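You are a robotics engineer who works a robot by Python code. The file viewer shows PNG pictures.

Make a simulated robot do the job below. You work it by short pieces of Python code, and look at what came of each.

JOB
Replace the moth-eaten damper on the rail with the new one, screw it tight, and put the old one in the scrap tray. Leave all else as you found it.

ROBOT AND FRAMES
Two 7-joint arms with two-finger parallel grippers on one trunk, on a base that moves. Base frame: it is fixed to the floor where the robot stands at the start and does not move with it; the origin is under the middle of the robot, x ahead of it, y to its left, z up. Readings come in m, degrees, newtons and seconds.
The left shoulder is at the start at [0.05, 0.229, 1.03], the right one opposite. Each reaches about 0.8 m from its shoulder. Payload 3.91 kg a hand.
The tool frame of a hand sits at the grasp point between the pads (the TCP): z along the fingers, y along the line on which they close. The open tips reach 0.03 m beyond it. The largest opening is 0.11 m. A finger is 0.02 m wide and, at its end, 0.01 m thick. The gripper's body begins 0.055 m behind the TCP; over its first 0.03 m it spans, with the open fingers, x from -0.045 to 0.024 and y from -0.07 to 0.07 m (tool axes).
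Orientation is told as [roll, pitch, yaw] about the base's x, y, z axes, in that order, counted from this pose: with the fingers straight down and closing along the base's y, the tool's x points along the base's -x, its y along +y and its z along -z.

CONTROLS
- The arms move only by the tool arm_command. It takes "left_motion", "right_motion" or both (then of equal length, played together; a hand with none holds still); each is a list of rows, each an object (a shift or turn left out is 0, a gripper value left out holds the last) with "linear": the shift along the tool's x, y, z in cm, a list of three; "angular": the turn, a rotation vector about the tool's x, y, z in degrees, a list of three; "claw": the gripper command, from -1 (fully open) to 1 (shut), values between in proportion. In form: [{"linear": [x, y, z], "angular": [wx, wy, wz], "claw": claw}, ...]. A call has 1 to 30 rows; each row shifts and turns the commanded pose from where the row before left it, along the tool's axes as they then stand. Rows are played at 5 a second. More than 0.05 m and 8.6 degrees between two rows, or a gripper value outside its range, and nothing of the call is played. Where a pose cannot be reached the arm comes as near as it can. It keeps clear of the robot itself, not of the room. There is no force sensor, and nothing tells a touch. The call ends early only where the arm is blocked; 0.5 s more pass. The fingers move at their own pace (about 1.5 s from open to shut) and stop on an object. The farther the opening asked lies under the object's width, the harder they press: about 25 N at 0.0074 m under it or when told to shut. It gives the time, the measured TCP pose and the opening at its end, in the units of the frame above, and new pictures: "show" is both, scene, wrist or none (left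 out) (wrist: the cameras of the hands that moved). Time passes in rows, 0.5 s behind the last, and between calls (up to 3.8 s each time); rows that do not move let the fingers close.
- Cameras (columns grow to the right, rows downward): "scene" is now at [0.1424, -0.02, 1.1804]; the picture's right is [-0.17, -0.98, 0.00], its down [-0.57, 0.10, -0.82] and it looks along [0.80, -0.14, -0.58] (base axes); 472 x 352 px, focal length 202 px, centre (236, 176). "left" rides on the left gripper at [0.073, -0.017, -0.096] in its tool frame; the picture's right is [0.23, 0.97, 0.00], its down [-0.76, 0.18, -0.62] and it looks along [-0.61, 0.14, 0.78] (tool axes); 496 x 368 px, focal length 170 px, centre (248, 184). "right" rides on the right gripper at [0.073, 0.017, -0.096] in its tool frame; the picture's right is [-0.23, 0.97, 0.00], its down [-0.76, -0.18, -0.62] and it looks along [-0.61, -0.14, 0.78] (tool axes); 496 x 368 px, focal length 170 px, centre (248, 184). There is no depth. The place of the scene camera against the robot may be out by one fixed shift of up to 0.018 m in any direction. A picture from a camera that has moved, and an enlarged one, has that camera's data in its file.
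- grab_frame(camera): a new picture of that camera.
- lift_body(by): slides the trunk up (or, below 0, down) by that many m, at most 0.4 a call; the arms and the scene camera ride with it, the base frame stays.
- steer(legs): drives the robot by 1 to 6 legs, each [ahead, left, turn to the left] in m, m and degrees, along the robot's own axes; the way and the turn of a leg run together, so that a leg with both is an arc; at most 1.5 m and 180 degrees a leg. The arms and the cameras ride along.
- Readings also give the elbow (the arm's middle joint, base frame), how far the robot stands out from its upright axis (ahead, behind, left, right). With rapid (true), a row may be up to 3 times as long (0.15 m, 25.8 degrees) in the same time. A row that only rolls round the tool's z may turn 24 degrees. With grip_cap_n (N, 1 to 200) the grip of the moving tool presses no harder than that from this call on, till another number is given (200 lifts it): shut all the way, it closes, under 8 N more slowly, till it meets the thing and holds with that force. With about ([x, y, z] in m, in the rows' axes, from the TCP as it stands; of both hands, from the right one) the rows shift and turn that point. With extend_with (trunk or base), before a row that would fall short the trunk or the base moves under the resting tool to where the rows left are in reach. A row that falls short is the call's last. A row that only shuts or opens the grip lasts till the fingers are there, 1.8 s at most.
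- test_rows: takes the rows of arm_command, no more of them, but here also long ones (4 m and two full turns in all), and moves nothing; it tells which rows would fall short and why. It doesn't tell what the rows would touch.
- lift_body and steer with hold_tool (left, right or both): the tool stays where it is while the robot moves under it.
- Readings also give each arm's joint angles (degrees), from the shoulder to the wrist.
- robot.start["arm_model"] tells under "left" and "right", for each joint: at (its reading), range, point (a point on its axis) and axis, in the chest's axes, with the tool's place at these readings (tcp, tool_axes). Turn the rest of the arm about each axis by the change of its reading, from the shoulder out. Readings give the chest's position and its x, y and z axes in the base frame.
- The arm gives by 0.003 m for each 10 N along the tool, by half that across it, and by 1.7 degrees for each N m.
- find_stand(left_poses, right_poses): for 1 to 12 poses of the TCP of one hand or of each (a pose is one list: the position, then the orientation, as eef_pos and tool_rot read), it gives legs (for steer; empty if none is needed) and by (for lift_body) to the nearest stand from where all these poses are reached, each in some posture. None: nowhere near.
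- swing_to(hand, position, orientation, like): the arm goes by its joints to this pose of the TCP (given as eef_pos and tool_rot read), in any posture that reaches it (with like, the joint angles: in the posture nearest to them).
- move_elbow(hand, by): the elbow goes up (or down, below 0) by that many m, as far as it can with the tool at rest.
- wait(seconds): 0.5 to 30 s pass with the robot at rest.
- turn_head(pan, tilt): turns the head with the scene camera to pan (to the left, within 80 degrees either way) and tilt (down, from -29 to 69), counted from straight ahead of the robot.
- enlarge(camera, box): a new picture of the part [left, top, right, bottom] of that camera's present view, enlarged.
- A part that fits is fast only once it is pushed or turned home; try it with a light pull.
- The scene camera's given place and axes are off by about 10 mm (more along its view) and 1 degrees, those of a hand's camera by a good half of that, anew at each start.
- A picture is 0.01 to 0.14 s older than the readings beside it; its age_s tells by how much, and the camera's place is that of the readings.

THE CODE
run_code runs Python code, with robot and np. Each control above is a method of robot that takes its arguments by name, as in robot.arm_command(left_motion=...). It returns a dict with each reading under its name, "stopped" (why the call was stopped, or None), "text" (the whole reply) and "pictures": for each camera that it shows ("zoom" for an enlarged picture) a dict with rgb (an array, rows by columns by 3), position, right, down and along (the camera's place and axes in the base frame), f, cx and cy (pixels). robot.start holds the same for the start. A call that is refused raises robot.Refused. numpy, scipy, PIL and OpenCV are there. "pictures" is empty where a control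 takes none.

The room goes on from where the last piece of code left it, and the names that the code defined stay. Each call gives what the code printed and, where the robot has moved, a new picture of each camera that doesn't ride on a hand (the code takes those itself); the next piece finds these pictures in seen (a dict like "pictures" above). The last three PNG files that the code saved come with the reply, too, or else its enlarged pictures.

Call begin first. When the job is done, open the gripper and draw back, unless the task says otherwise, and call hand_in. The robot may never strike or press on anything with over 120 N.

Request:
begin()

```text
The code runs in /workdir/runs/start0.
clock: 0.0
left_eef_pos: [0.509, 0.1787, 1.0904]
left_tool_rot: [0.0, -0.1, 0.1]
left_opening: 0.1099
left_joint angles: [116.5, 28.4, -86.4, 69.0, -72.9, 113.0, -135.1]
left_elbow: [0.3011, 0.3581, 1.1588]
right_eef_pos: [0.3224, -0.1424, 1.1062]
right_tool_rot: [0.1, -0.1, -0.1]
right_opening: 0.1101
right_joint angles: [118.4, 37.9, -70.4, 108.0, -53.9, 115.2, -97.4]
right_elbow: [0.2725, -0.4056, 1.1592]
trunk travel left (down, up): [-0.25, 0.253]
robot x, y, heading: [0.0004, 0.0002, 0.1]
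stands out: [0.558, 0.295, 0.423, 0.471]
chest position: [0.0007, -0.0004, 1.0285]
chest axes: [[1.0, 0.0, 0.0], [0.0, 1.0, 0.0], [0.0, 0.0, 1.0]]
head pan, tilt: [-10.0, 35.4]
at 0 s; pictures: scene
```

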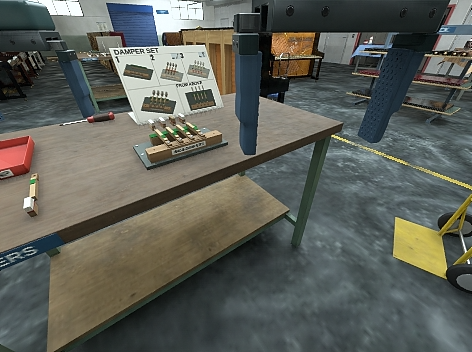

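```python
from PIL import Image
import json
print(robot.start.keys())
print(robot.start['arm_model'])
def save(p,name,scale=1):
    im=Image.fromarray(np.asarray(p['rgb']).astype(np.uint8))
    if scale!=1: im=im.resize((int(im.width*scale),int(im.height*scale)),Image.LANCZOS)
    im.save(name)
r=robot.enlarge(camera='scene',box=[100,35,230,125]); save(r['pictures']['zoom'],'a.png')
print({k:v for k,v in r['pictures']['zoom'].items() if k!='rgb'}, r['pictures']['zoom']['rgb'].shape)
r=robot.enlarge(camera='scene',box=[125,100,235,180]); save(r['pictures']['zoom'],'b.png')
r=robot.grab_frame(camera='left'); save(r['pictures']['left'],'c.png',2)
```

```text
dict_keys(['stopped', 'text', 'clock', 'left_eef_pos', 'left_tool_rot', 'left_opening', 'left_joint angles', 'left_elbow', 'right_eef_pos', 'right_tool_rot', 'right_opening', 'right_joint angles', 'right_elbow', 'trunk travel left (down, up)', 'robot x, y, heading', 'stands out', 'chest position', 'chest axes', 'head pan, tilt', 'pictures', 'arm_model'])
{'left': {'at': [116.45, 28.39, -86.37, 68.97, -72.93, 112.99, -135.09], 'range': [[-66.0, 170.0], [-23.0, 147.0], [-147.0, 147.0], [2.0, 144.0], [-164.0, 164.0], [-115.0, 115.0], [-172.0, 172.0]], 'point': [[0.05, 0.1646, 0.0], [0.05, 0.229, 0.0], [0.1233, 0.2732, 0.0364], [0.3021, 0.3588, 0.1268], [0.3766, 0.3117, 0.1697], [0.5098, 0.1793, 0.2495], [0.5098, 0.1793, 0.1945]], 'axis': [[0.0, -1.0, 0.0], [-0.4454, 0.0, 0.8953], [-0.7877, -0.4754, -0.3919], [0.4715, -0.0556, -0.8801], [-0.6529, 0.6489, -0.3908], [0.7051, 0.7091, -0.0006], [0.0002, 0.0006, 1.0]], 'slides': [False, False, False, False, False, False, False], 'tcp': [0.5098, 0.1792, 0.0595], 'tool_axes': [[-1.0, -0.0013, 0.0002], [-0.0013, 1.0, -0.0006], [-0.0002, -0.0006, -1.0]]}, 'right': {'at': [118.41, 37.89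, -70.37, 107.99, -53.87, 115.16, -97.35], 'range': [[-66.0, 170.0], [-23.0, 147.0], [-147.0, 147.0], [2.0, 144.0], [-164.0, 164.0], [-115.0, 115.0], [-172.0, 172.0]], 'point': [[0.05, -0.1646, 0.0], [0.05, -0.229, 0.0], [0.1146, -0.2861, 0.0349], [0.2722, -0.4045, 0.1278], [0.2988, -0.3255, 0.1794], [0.3228, -0.1426, 0.2665], [0.3228, -0.1425, 0.2115]], 'axis': [[0.0, -1.0, 0.0], [0.4757, 0.0, -0.8796], [0.6942, -0.6142, 0.3754], [-0.6295, -0.2651, 0.7303], [0.1176, 0.8967, 0.4268], [-0.9915, 0.1301, -0.0001], [0.0003, 0.0018, -1.0]], 'slides': [False, False, False, False, False, False, False], 'tcp': [0.3229, -0.1423, 0.0765], 'tool_axes': [[-1.0, 0.0021, -0.0003], [0.0021, 1.0, 0.0018], [0.0003, 0.0018, -1.0]]}}
{'position': array([ 0.1424, -0.02  ,  1.1804]), 'right': array([-0.1738, -0.9848,  0.    ]), 'down': array([-0.5699,  0.1006, -0.8155]), 'along': array([ 0.8031, -0.1417, -0.5788]), 'f': 735.1, 'cx': 493.8, 'cy': 524.6, 'age_s': 0.03} (352, 472, 3)
at 0 s; pictures: a.png, b.png, c.png
```

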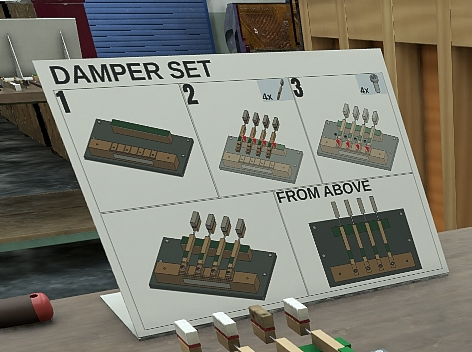

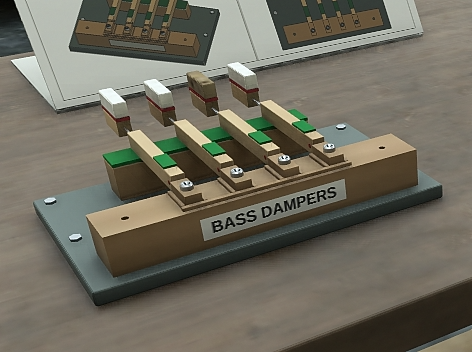

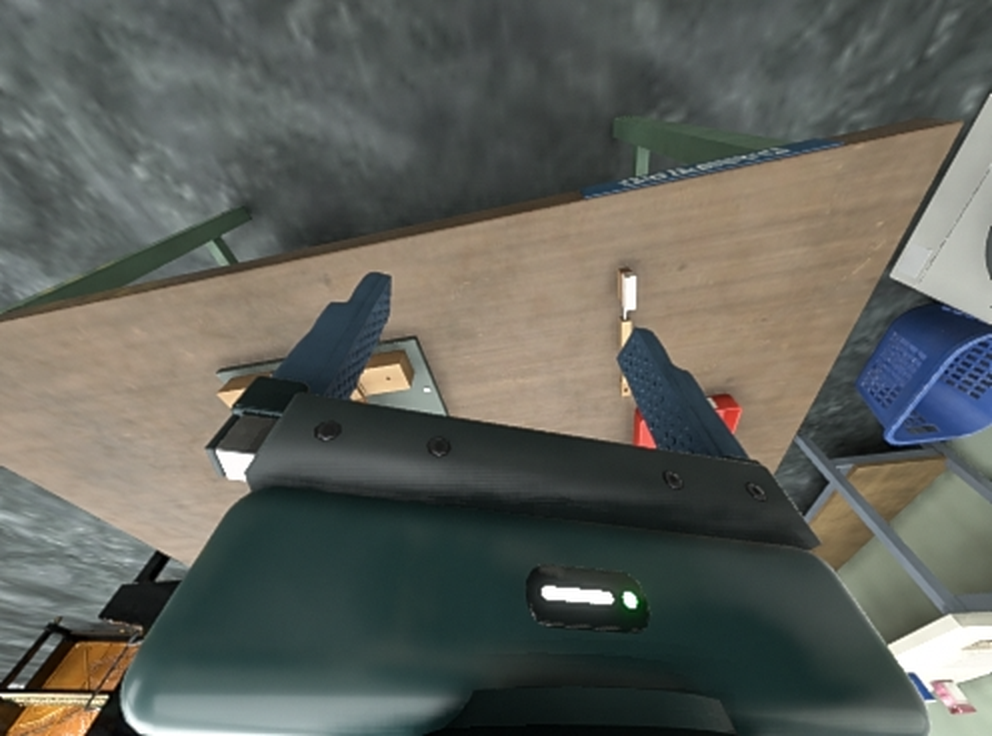

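```python
r=robot.turn_head(pan=15,tilt=38); S1=r['pictures']['scene']; save(S1,'a.png',2)
print({k:v for k,v in S1.items() if k!='rgb'})
r=robot.grab_frame(camera='right'); save(r['pictures']['right'],'c.png',2)
```

```text
{'position': array([0.1379, 0.029 , 1.1753]), 'right': array([ 0.2584, -0.966 ,  0.    ]), 'down': array([-0.594 , -0.1589, -0.7886]), 'along': array([ 0.7619,  0.2038, -0.6148]), 'f': 202.5, 'cx': 236.0, 'cy': 176.0, 'age_s': 0.025}
at 1 s; pictures: scene, a.png, c.png
```

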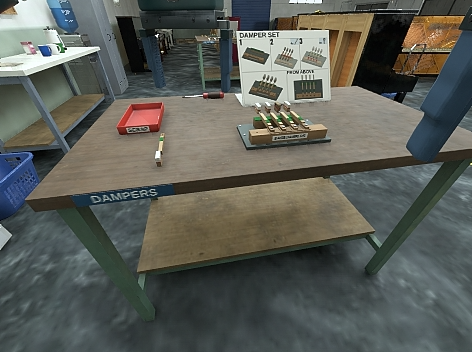

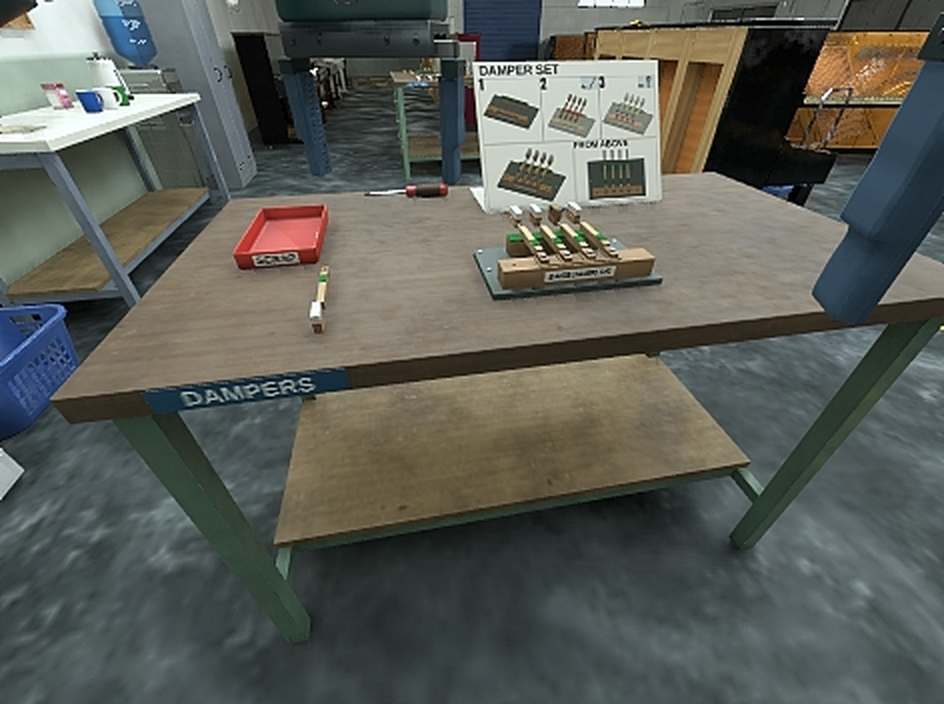

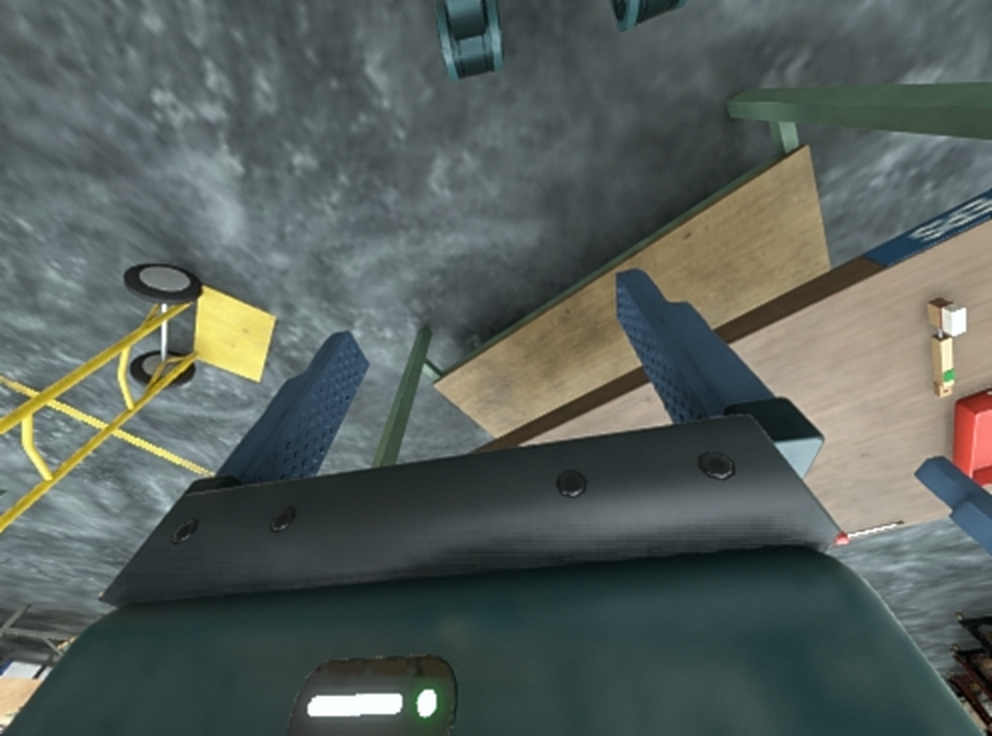

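```python
def zoom(cam,box,name=None,scale=2):
    r=robot.enlarge(camera=cam,box=box); p=r['pictures']['zoom']
    if name: save(p,name,scale)
    return p
Z1=zoom('scene',[238,28,338,108],'a.png')
Z2=zoom('scene',[100,80,230,180],'b.png')
Z3=zoom('scene',[235,92,335,160],'c.png')
```

```text
at 1 s; pictures: a.png, b.png, c.png
```

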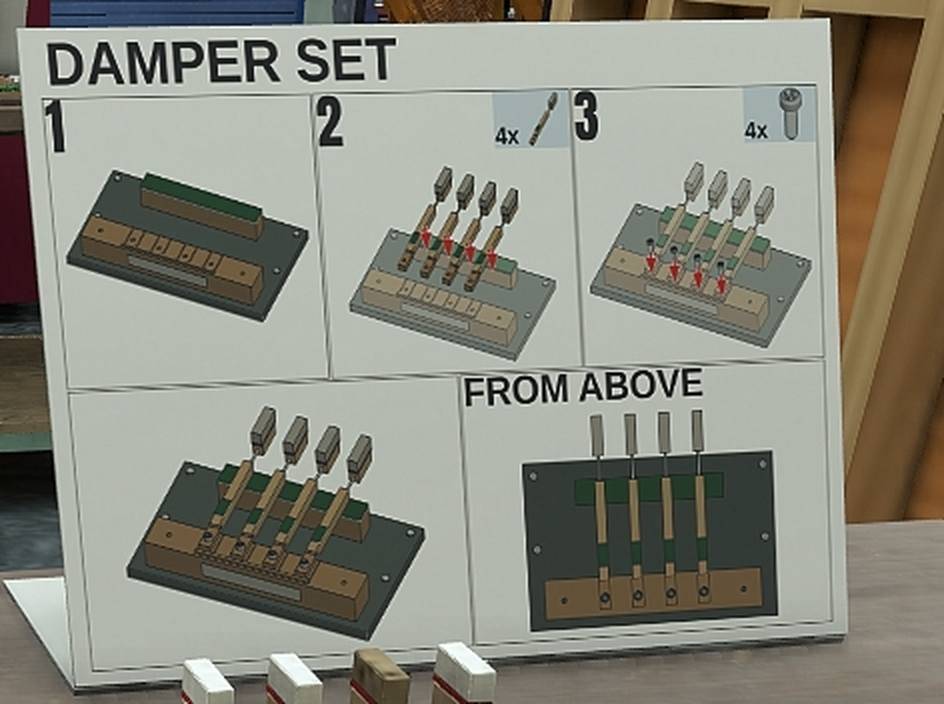

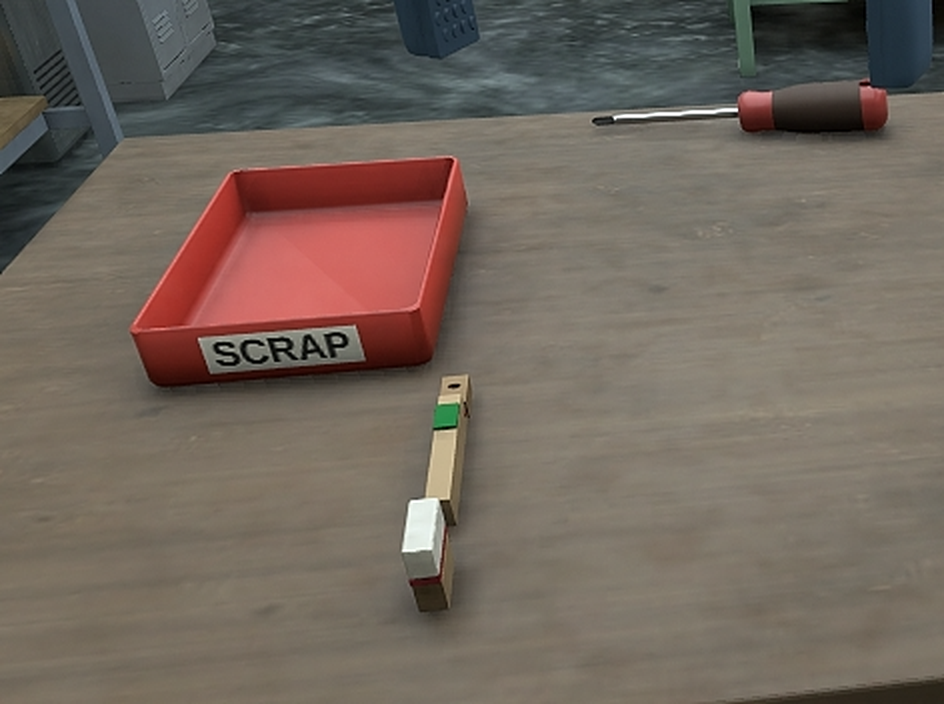

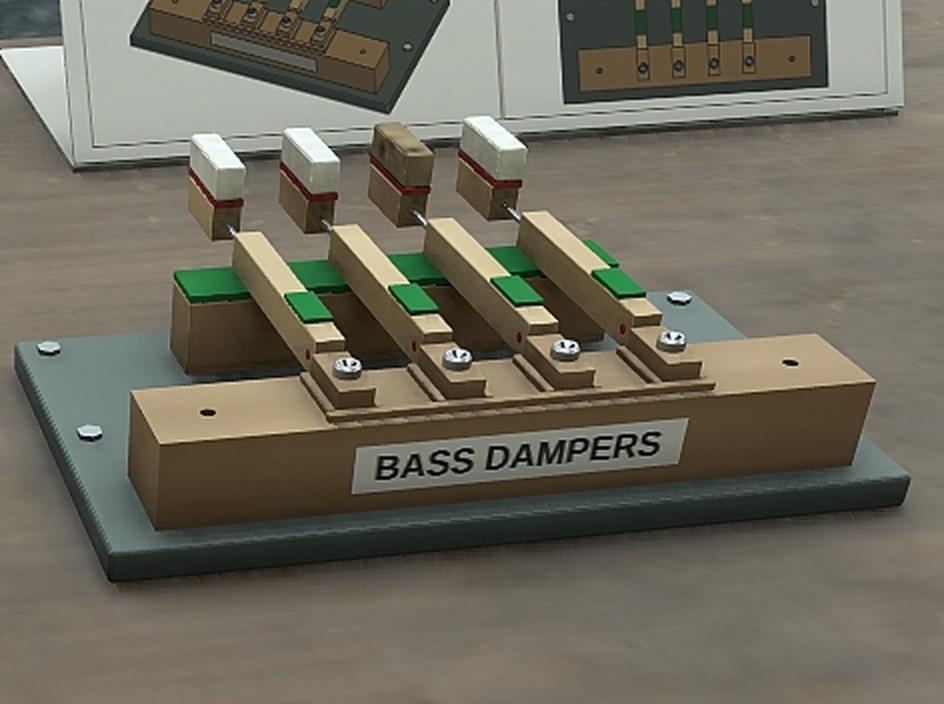

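```python
from scipy.spatial.transform import Rotation as Rot
np.set_printoptions(precision=4,suppress=True,linewidth=160)
R0=np.diag([-1.,1,-1])
def RofE(e): return Rot.from_euler('xyz',e,degrees=True).as_matrix()@R0
def EofR(R): return Rot.from_matrix(R@R0).as_euler('xyz',degrees=True)
def ray(p,u,v):
    d=np.array(p['along'])+np.array(p['right'])*(u-p['cx'])/p['f']+np.array(p['down'])*(v-p['cy'])/p['f']
    return np.array(p['position'],float),d/np.linalg.norm(d)
def proj(p,X):
    d=np.array(X)-np.array(p['position']); z=d@np.array(p['along'])
    return np.array([p['cx']+p['f']*(d@np.array(p['right']))/z, p['cy']+p['f']*(d@np.array(p['down']))/z])
def tri(obs):
    A=np.zeros((3,3));b=np.zeros(3);rs=[]
    for p,u,v in obs:
        o,d=ray(p,u,v);M=np.eye(3)-np.outer(d,d);A+=M;b+=M@o;rs.append((o,M))
    X=np.linalg.solve(A,b)
    return X,[round(float(np.linalg.norm(M@(X-o))),4) for o,M in rs]
def onz(p,u,v,z):
    o,d=ray(p,u,v); return o+d*(z-o[2])/d[2]
L0=robot.grab_frame(camera='left')['pictures']['left']
Rr0=robot.grab_frame(camera='right')['pictures']['right']
# table near-left corner
print(tri([(S1,25.5,200),(L0,481,61)]))
# new damper hole
print(tri([(Z2,454/2,386/2),(L0,313,196),(Rr0,471.5,195)]))
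print(tri([(Z2,423/2,522/2),(L0,315,146),(Rr0,478.5,160)]))
# plate corner near-left
print(tri([(Z3,110/2,553/2),(L0,208,168.5)]))
```

```text
(array([0.3505, 0.5895, 0.8191]), [0.0213, 0.0213])
(array([0.7011, 0.4197, 0.849 ]), [0.0244, 0.0161, 0.0096])
(array([0.5554, 0.343 , 0.8704]), [0.0224, 0.0146, 0.0087])
(array([0.6503, 0.1284, 0.879 ]), [0.0056, 0.0056])
at 1 s; pictures: none, as the robot has not moved
```

```python
z=0.84
for n,(u,v) in dict(nl=(25.5,200),e1=(175,184),e2=(400,158),fl=(116,99),fr=(358,86.5)).items(): print(n,onz(S1,u,v,z))
for n,(u,v) in dict(tip=(594,121),hand0=(740,112),hand1=(887,108)).items(): print(n,onz(Z2,u/2,v/2,z+.013))
for n,(u,v) in dict(d_hole=(454,386),d_head=(432,610),tr1=(152,386),tr2=(432,362)).items(): print(n,onz(Z2,u/2,v/2,z))
for n,(u,v) in dict(p1=(110,582),p2=(906,506),card1=(75,170),card2=(902,112)).items(): print(n,onz(Z3,u/2,v/2,z))
for n,(u,v) in dict(s1=(347,364),s2=(457,355),s3=(565,347),s4=(671,338),h1=(208,412),h2=(790,363)).items(): print(n,onz(Z3,u/2,v/2,z+.045))
```

```text
nl [0.3381 0.5919 0.84  ]
e1 [0.4808 0.2826 0.84  ]
e2 [ 0.7682 -0.3184  0.84  ]
fl [1.0265 0.9198 0.84  ]
fr [ 1.624  -0.3588  0.84  ]
tip [1.1059 0.5752 0.853 ]
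hand0 [1.154  0.4799 0.853 ]
hand1 [1.1918 0.3769 0.853 ]
d_hole [0.7199 0.4621 0.84  ]
d_head [0.5387 0.3635 0.84  ]
tr1 [0.6795 0.6131 0.84  ]
tr2 [0.7419 0.4885 0.84  ]
p1 [0.6918 0.1417 0.84  ]
p2 [ 0.8188 -0.1256  0.84  ]
card1 [1.0847 0.2477 0.84  ]
card2 [ 1.2909 -0.1675  0.84  ]
s1 [0.7872 0.0778 0.885 ]
s2 [0.8051 0.0404 0.885 ]
s3 [0.8222 0.003  0.885 ]
s4 [ 0.8403 -0.0342  0.885 ]
h1 [0.7363 0.1189 0.885 ]
h2 [ 0.829  -0.0752  0.885 ]
at 1 s; pictures: none, as the robot has not moved
```

```python
r=robot.steer(legs=[[0,0,25.3],[0.08,-0.17,0]]); print(r['text'])
r=robot.turn_head(pan=0,tilt=38); S2=r['pictures']['scene']; save(S2,'a.png',2)
```

```text
clock: 4.8
left_eef_pos: [0.5302, 0.2585, 1.0905]
left_tool_rot: [0.0, -0.1, 25.2]
left_opening: 0.1099
left_joint angles: [116.5, 28.4, -86.4, 69.0, -72.9, 113.0, -135.1]
left_elbow: [0.2654, 0.3332, 1.1566]
right_eef_pos: [0.497, -0.1134, 1.106]
right_tool_rot: [0.0, 0.0, 25.0]
right_opening: 0.1101
right_joint angles: [118.4, 37.9, -70.4, 108.0, -53.9, 115.2, -97.4]
right_elbow: [0.5626, -0.3715, 1.1582]
trunk travel left (down, up): [-0.25, 0.253]
robot x, y, heading: [0.1432, -0.1212, 25.2]
stands out: [0.558, 0.295, 0.424, 0.471]
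chest position: [0.1426, -0.1205, 1.029]
chest axes: [[0.9052, 0.425, 0.0001], [-0.425, 0.9052, -0.0003], [-0.0002, 0.0002, 1.0]]
head pan, tilt: [15.0, 37.9]
at 6 s; pictures: scene, a.png
```

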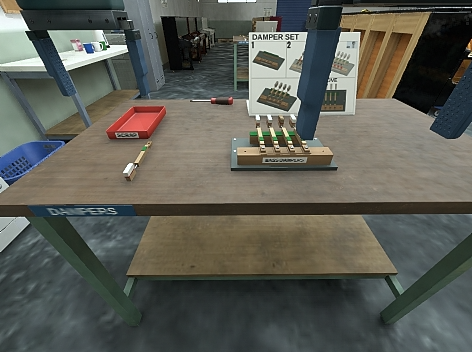

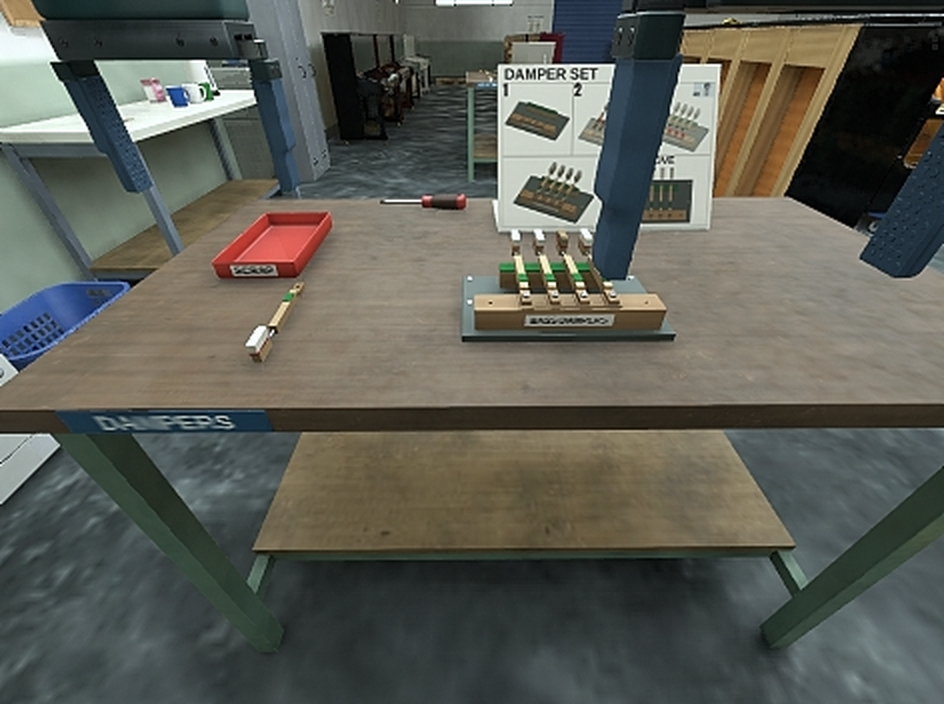

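```python
H=np.radians(25.2)
RT=Rot.from_euler('z',H).as_matrix()   # table frame -> base frame (rotation only)
def T(X): return RT.T@np.array(X)
def B(X): return RT@np.array(X)
Z4=zoom('scene',[228,105,342,175],'a.png')
Z5=zoom('scene',[100,85,240,185],'b.png')
for o in [[(Z3,55,291),(S2,231,170)],[(Z3,453,253),(S2,337.5,169.5)],[(Z2,227,193),(S2,149,143)],[(Z2,297,60.5),(S2,190,100.5)],[(Z3,37.5,85),(S2,249,116.5)]]:
    X,e=tri(o);print(X,T(X),e)
print(T([0.1432,-0.1212,0]))
```

```text
[0.6595 0.1347 0.8587] [ 0.6541 -0.1589  0.8587] [0.0009, 0.0009]
[ 0.7971 -0.1219  0.8494] [ 0.6693 -0.4497  0.8494] [0.0015, 0.0015]
[0.6647 0.4208 0.8706] [0.7806 0.0977 0.8706] [0.0012, 0.0012]
[1.0735 0.5569 0.864 ] [1.2085 0.0468 0.864 ] [0.0002, 0.0002]
[1.0282 0.2339 0.8578] [ 1.0299 -0.2261  0.8578] [0.0023, 0.0023]
[ 0.078  -0.1706  0.    ]
at 6 s; pictures: a.png, b.png
```

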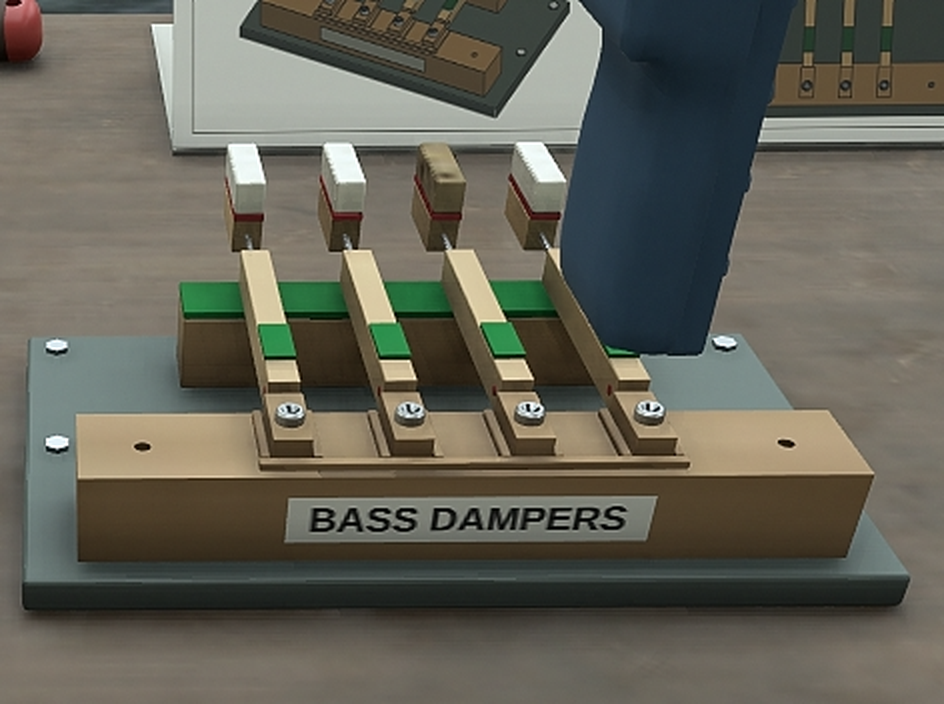

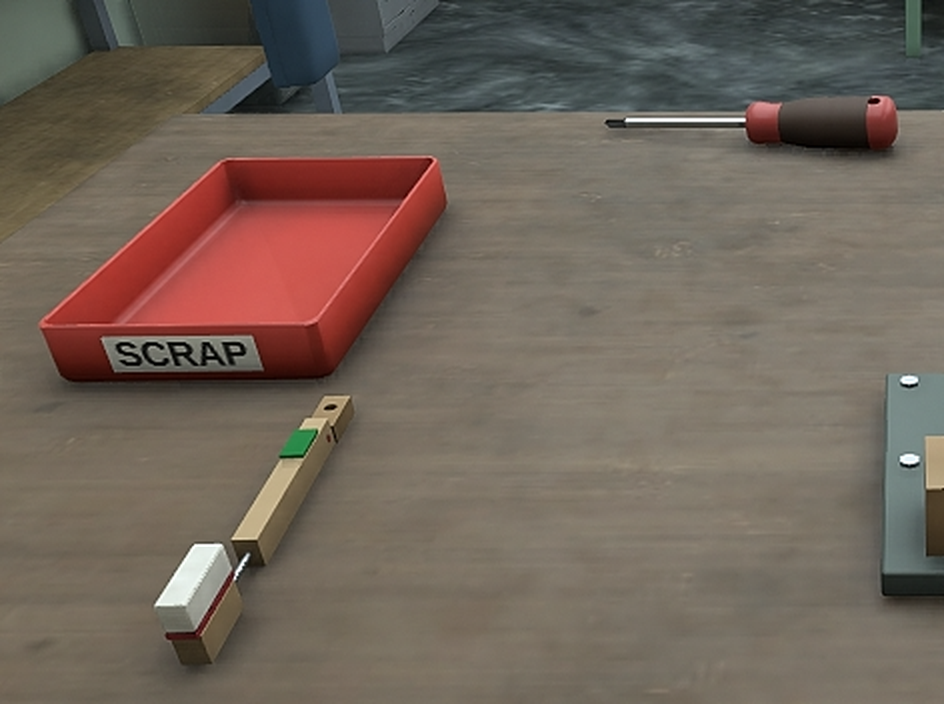

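```python
pan_imgs={}
for pan in (75,38,-38,-75):
    r=robot.turn_head(pan=pan,tilt=35); pan_imgs[pan]=r['pictures']['scene']
def mosaic(ps,name,cols=2,scale=1.5):
    ims=[Image.fromarray(np.asarray(p['rgb'] if isinstance(p,dict) else p).astype(np.uint8)) for p in ps]
    ims=[i.resize((int(i.width*scale),int(i.height*scale)),Image.LANCZOS) for i in ims]
    w=max(i.width for i in ims);h=max(i.height for i in ims);rows=(len(ims)+cols-1)//cols
    M=Image.new('RGB',(w*cols,h*rows))
    for k,i in enumerate(ims): M.paste(i,((k%cols)*w,(k//cols)*h))
    M.save(name)
mosaic([pan_imgs[k] for k in (75,38,-38,-75)],'a.png')
print(T(onz(Rr0,235,38,0)),onz(Rr0,235,38,0.03),onz(Rr0,315,14,0.03))
P=B([1.2,-0.08,0.87])
for e in ([0,0,25.2+90],[0,0,25.2-90]):
    print(robot.find_stand(left_poses=[list(P)+e])['text'])
```

```text
[ 0.0968 -0.2449  0.    ] [ 0.1933 -0.179   0.03  ] [0.1975 0.2275 0.03  ]
legs: None
by: None
legs: None
by: None
at 13 s; pictures: scene, a.png
```

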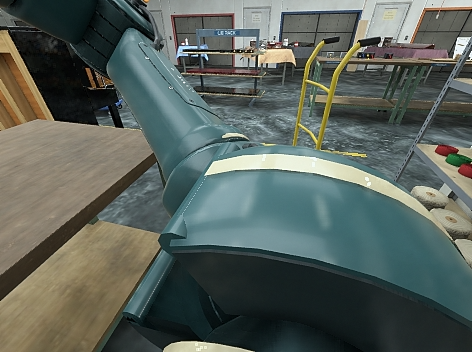

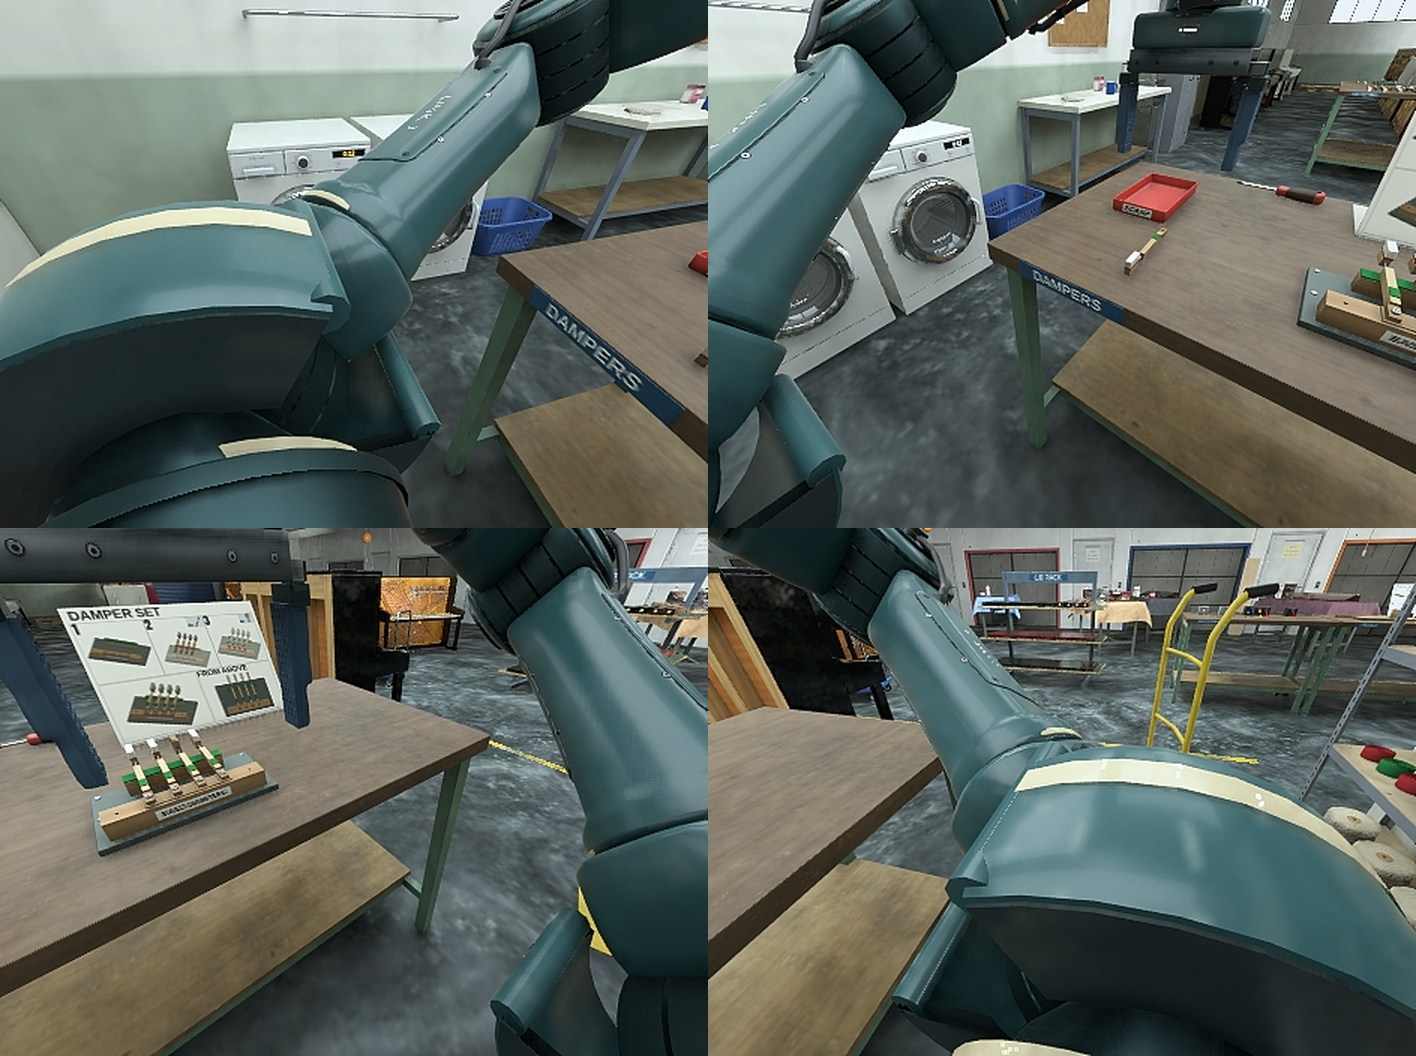

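```python
p=pan_imgs[38]
for n,(u,v) in dict(wm_r=(992,264),wm_mid=(900,316),wm_l=(790,372),basket=(1010,236),leg=(1037,446)).items(): print(n,T(onz(p,(u-708)/1.5,v/1.5,0)))
for n,(u,v) in dict(c_nl=(989,243),c_fl=(1138,162)).items(): print(n,T(onz(p,(u-708)/1.5,v/1.5,0.855)))
p=pan_imgs[75]
for n,(u,v) in dict(wm_r=(467,272),basket=(480,256),basket2=(527,250),leg=(455,476),benchleg=(585,240)).items(): print(n,T(onz(p,(u)/1.5,v/1.5,0)))
for n,(u,v) in dict(benchleg=(105,153),basket=(12,215),locker=(113,97),legL=(150,320),legR=(370,275)).items(): print(n,T(onz(S1,u,v,0)))
for n,(u,v) in dict(fl=(127,99),fr=(392,98),e=(236,203)).items(): print(n,T(onz(S2,u,v,0.855)))
for n,(u,v) in dict(tab=(236,91),piano=(395,98)).items(): print(n,T(onz(S2,u,v,0)))
# top-down floor map
import cv2
def topdown(ps,z,ext,res):
    a=np.arange(ext[1],ext[0],-res);l=np.arange(ext[3],ext[2],-res)
    A,Lg=np.meshgrid(a,l,indexing='ij');X=np.stack([A,Lg,np.full_like(A,z)],-1)@RT.T
    outs=[]
    for p in ps:
        d=X-np.array(p['position']);zz=d@np.array(p['along'])
        u=p['cx']+p['f']*(d@np.array(p['right']))/zz-0.5;v=p['cy']+p['f']*(d@np.array(p['down']))/zz-0.5
        u[zz<=0]=-10
        outs.append(cv2.remap(np.asarray(p['rgb']).astype(np.uint8),u.astype(np.float32),v.astype(np.float32),cv2.INTER_CUBIC))
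    return outs
mosaic(topdown([S1,pan_imgs[38]],0,[-1,4,-2.5,2.5],0.008),'a.png',scale=1)
```

```text
wm_r [1.2344 1.3089 0.    ]
wm_mid [0.5951 1.327  0.    ]
wm_l [0.108  1.3787 0.    ]
basket [1.5762 1.4887 0.    ]
leg [0.5577 0.2952 0.    ]
c_nl [0.5319 0.3513 0.855 ]
c_fl [1.2349 0.3624 0.855 ]
wm_r [1.262  1.2876 0.    ]
basket [1.4547 1.4316 0.    ]
basket2 [1.8299 1.4126 0.    ]
leg [0.5804 0.2672 0.    ]
benchleg [2.3581 1.4185 0.    ]
benchleg [2.2847 1.0511 0.    ]
basket [1.4493 1.4539 0.    ]
locker [4.423  1.5562 0.    ]
legL [0.5583 0.323  0.    ]
legR [ 0.5635 -0.8994  0.    ]
fl [1.2616 0.3738 0.855 ]
fr [ 1.2752 -0.9669  0.855 ]
e [ 0.5351 -0.1723  0.855 ]
tab [ 4.5558 -0.1795  0.    ]
piano [ 4.0901 -3.1455  0.    ]
at 13 s; pictures: a.png
```

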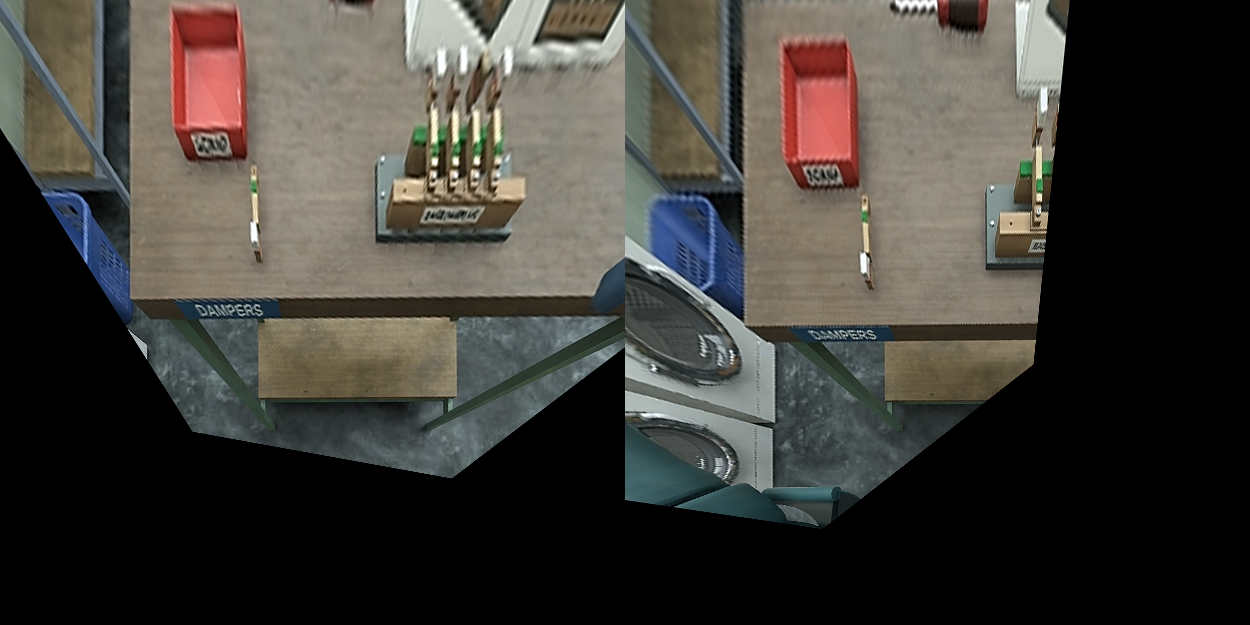

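```python
def base(r):
    x,y,h=r['robot x, y, heading']; return T([x,y,0])[:2],h-25.2
robot.turn_head(pan=45,tilt=55)
r=robot.steer(legs=[[0,0.5,0]]); print(r['stopped'],base(r)); pA=r['pictures']['scene']
r=robot.steer(legs=[[0,0.46,0]]); print(r['stopped'],base(r)); pB=r['pictures']['scene']
r=robot.turn_head(pan=0,tilt=40); pC=r['pictures']['scene']
mosaic([pA,pB,pC,topdown([pC],0,[0,3,-0.8,2.4],0.008)[0]],'a.png')
```

```text
None (array([0.0763, 0.3278]), -0.09999999999999787)
None (array([0.0836, 0.7945]), -0.6999999999999993)
at 26 s; pictures: scene, a.png
```

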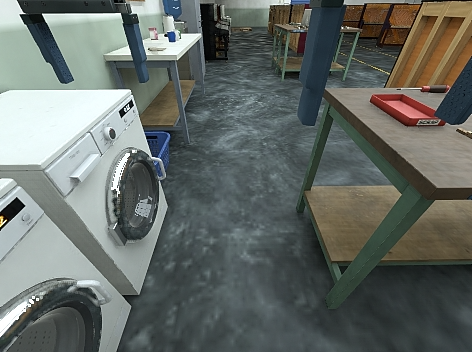

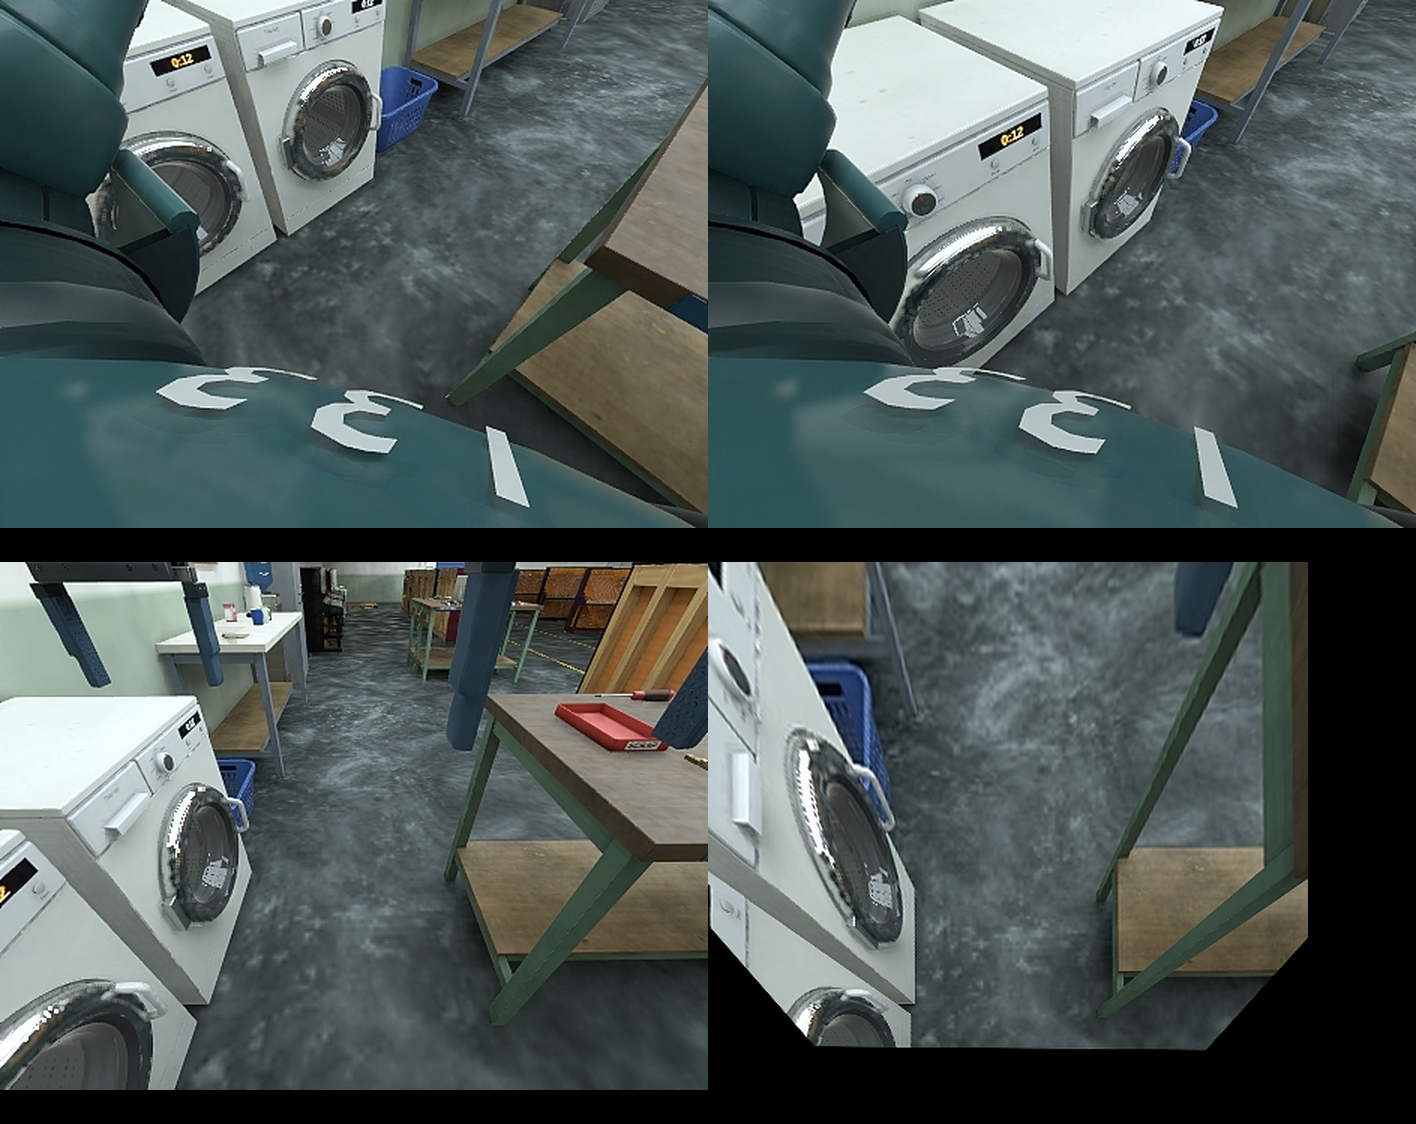

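```python
r=robot.steer(legs=[[0,0,0.7],[0.8,-0.01,0]]); print(r['stopped'],base(r)); pA=r['pictures']['scene']
r=robot.turn_head(pan=-35,tilt=40); pB=r['pictures']['scene']
mosaic([pA,pB]+topdown([pA,pB],0,[0.5,4,-1.6,2.0],0.01),'a.png')
```

```text
None (array([0.8735, 0.7864]), 0.10000000000000142)
at 32 s; pictures: scene, a.png
```

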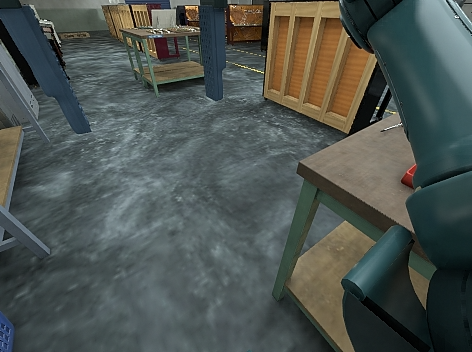

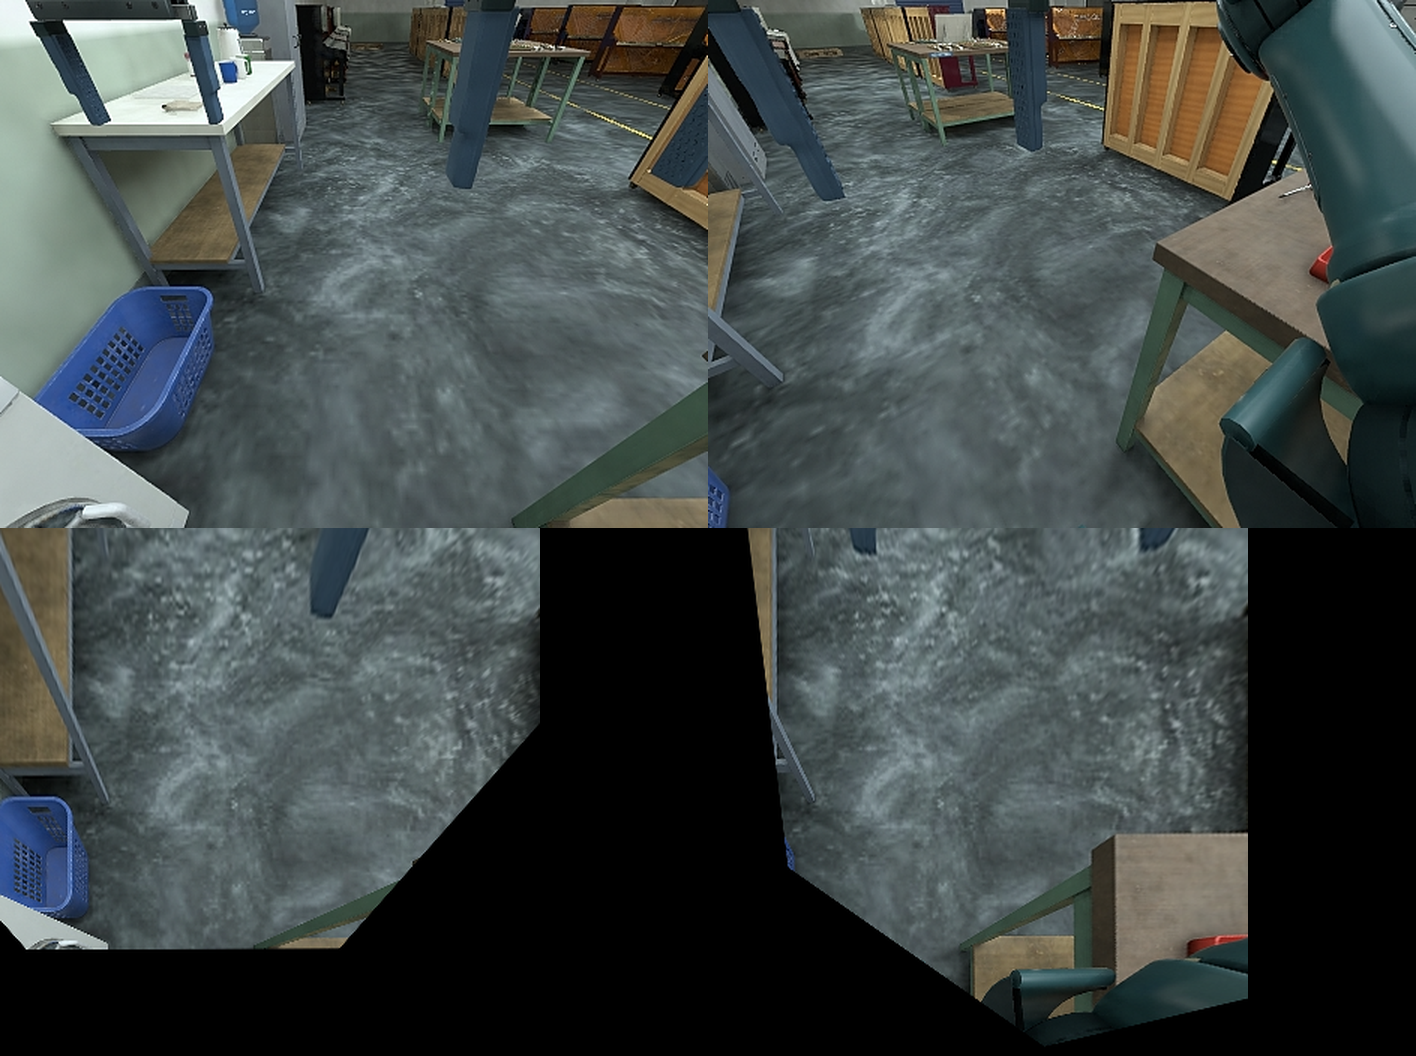

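```python
r=robot.steer(legs=[[0.8,-0.02,0],[0.15,-0.25,0],[0,0,-180]]); print(r['stopped'],base(r))
r=robot.turn_head(pan=15,tilt=40); pB=r['pictures']['scene']; save(pB,'a.png',2)
```

```text
None (array([1.8165, 0.5198]), -180.29999999999998)
at 47 s; pictures: scene, a.png
```

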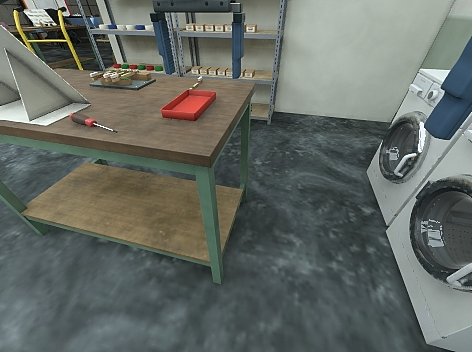

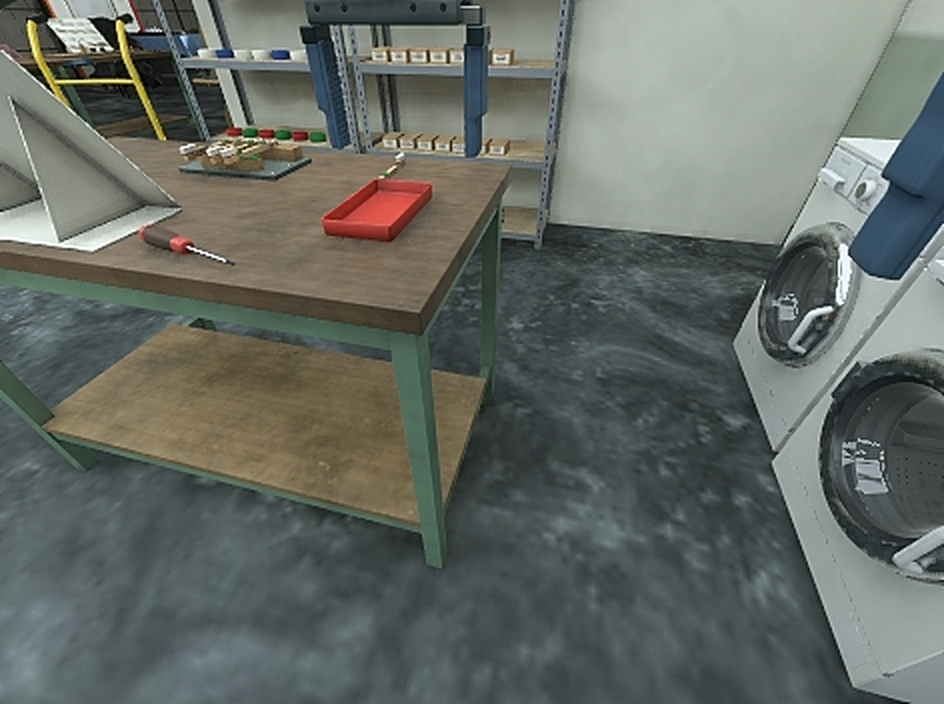

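```python
for n,(u,v) in dict(tip=(233,263),end=(140,232),cardc=(95,251),cardf=(181,208),corner=(421,313)).items(): print(n,T(onz(pB,u/2,v/2,0.86)))
r=robot.steer(legs=[[0.13,0.35,0.3]]); print(r['stopped'],base(r)); SB=r['pictures']['scene']
print(r['text'])
LB=robot.grab_frame(camera='left')['pictures']['left']
mosaic([SB,LB],'a.png',cols=2,scale=1.5)
```

```text
tip [ 1.2063 -0.0327  0.86  ]
end [ 1.1473 -0.2818  0.86  ]
cardc [ 1.2293 -0.289   0.86  ]
cardf [ 1.0294 -0.3024  0.86  ]
corner [1.2628 0.3106 0.86  ]
None (array([1.6943, 0.1753]), -180.1)
clock: 51.2
left_eef_pos: [1.0714, 0.4965, 1.0897]
left_tool_rot: [0.0, 0.0, -154.8]
left_opening: 0.1099
left_joint angles: [116.4, 28.4, -86.4, 69.0, -72.9, 113.0, -135.1]
left_elbow: [1.3345, 0.422, 1.159]
right_eef_pos: [1.1033, 0.8669, 1.107]
right_tool_rot: [0.1, 0.1, -154.9]
right_opening: 0.1101
right_joint angles: [118.4, 37.9, -70.4, 108.0, -53.9, 115.2, -97.4]
right_elbow: [1.0378, 1.1286, 1.1561]
trunk travel left (down, up): [-0.25, 0.253]
robot x, y, heading: [1.4584, 0.88, -154.9]
stands out: [0.558, 0.295, 0.423, 0.471]
chest position: [1.4561, 0.8753, 1.0304]
chest axes: [[-0.9055, -0.4244, -0.0001], [0.4244, -0.9055, -0.0001], [-0.0001, -0.0002, 1.0]]
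head pan, tilt: [15.0, 40.0]
at 51 s; pictures: scene, a.png
```

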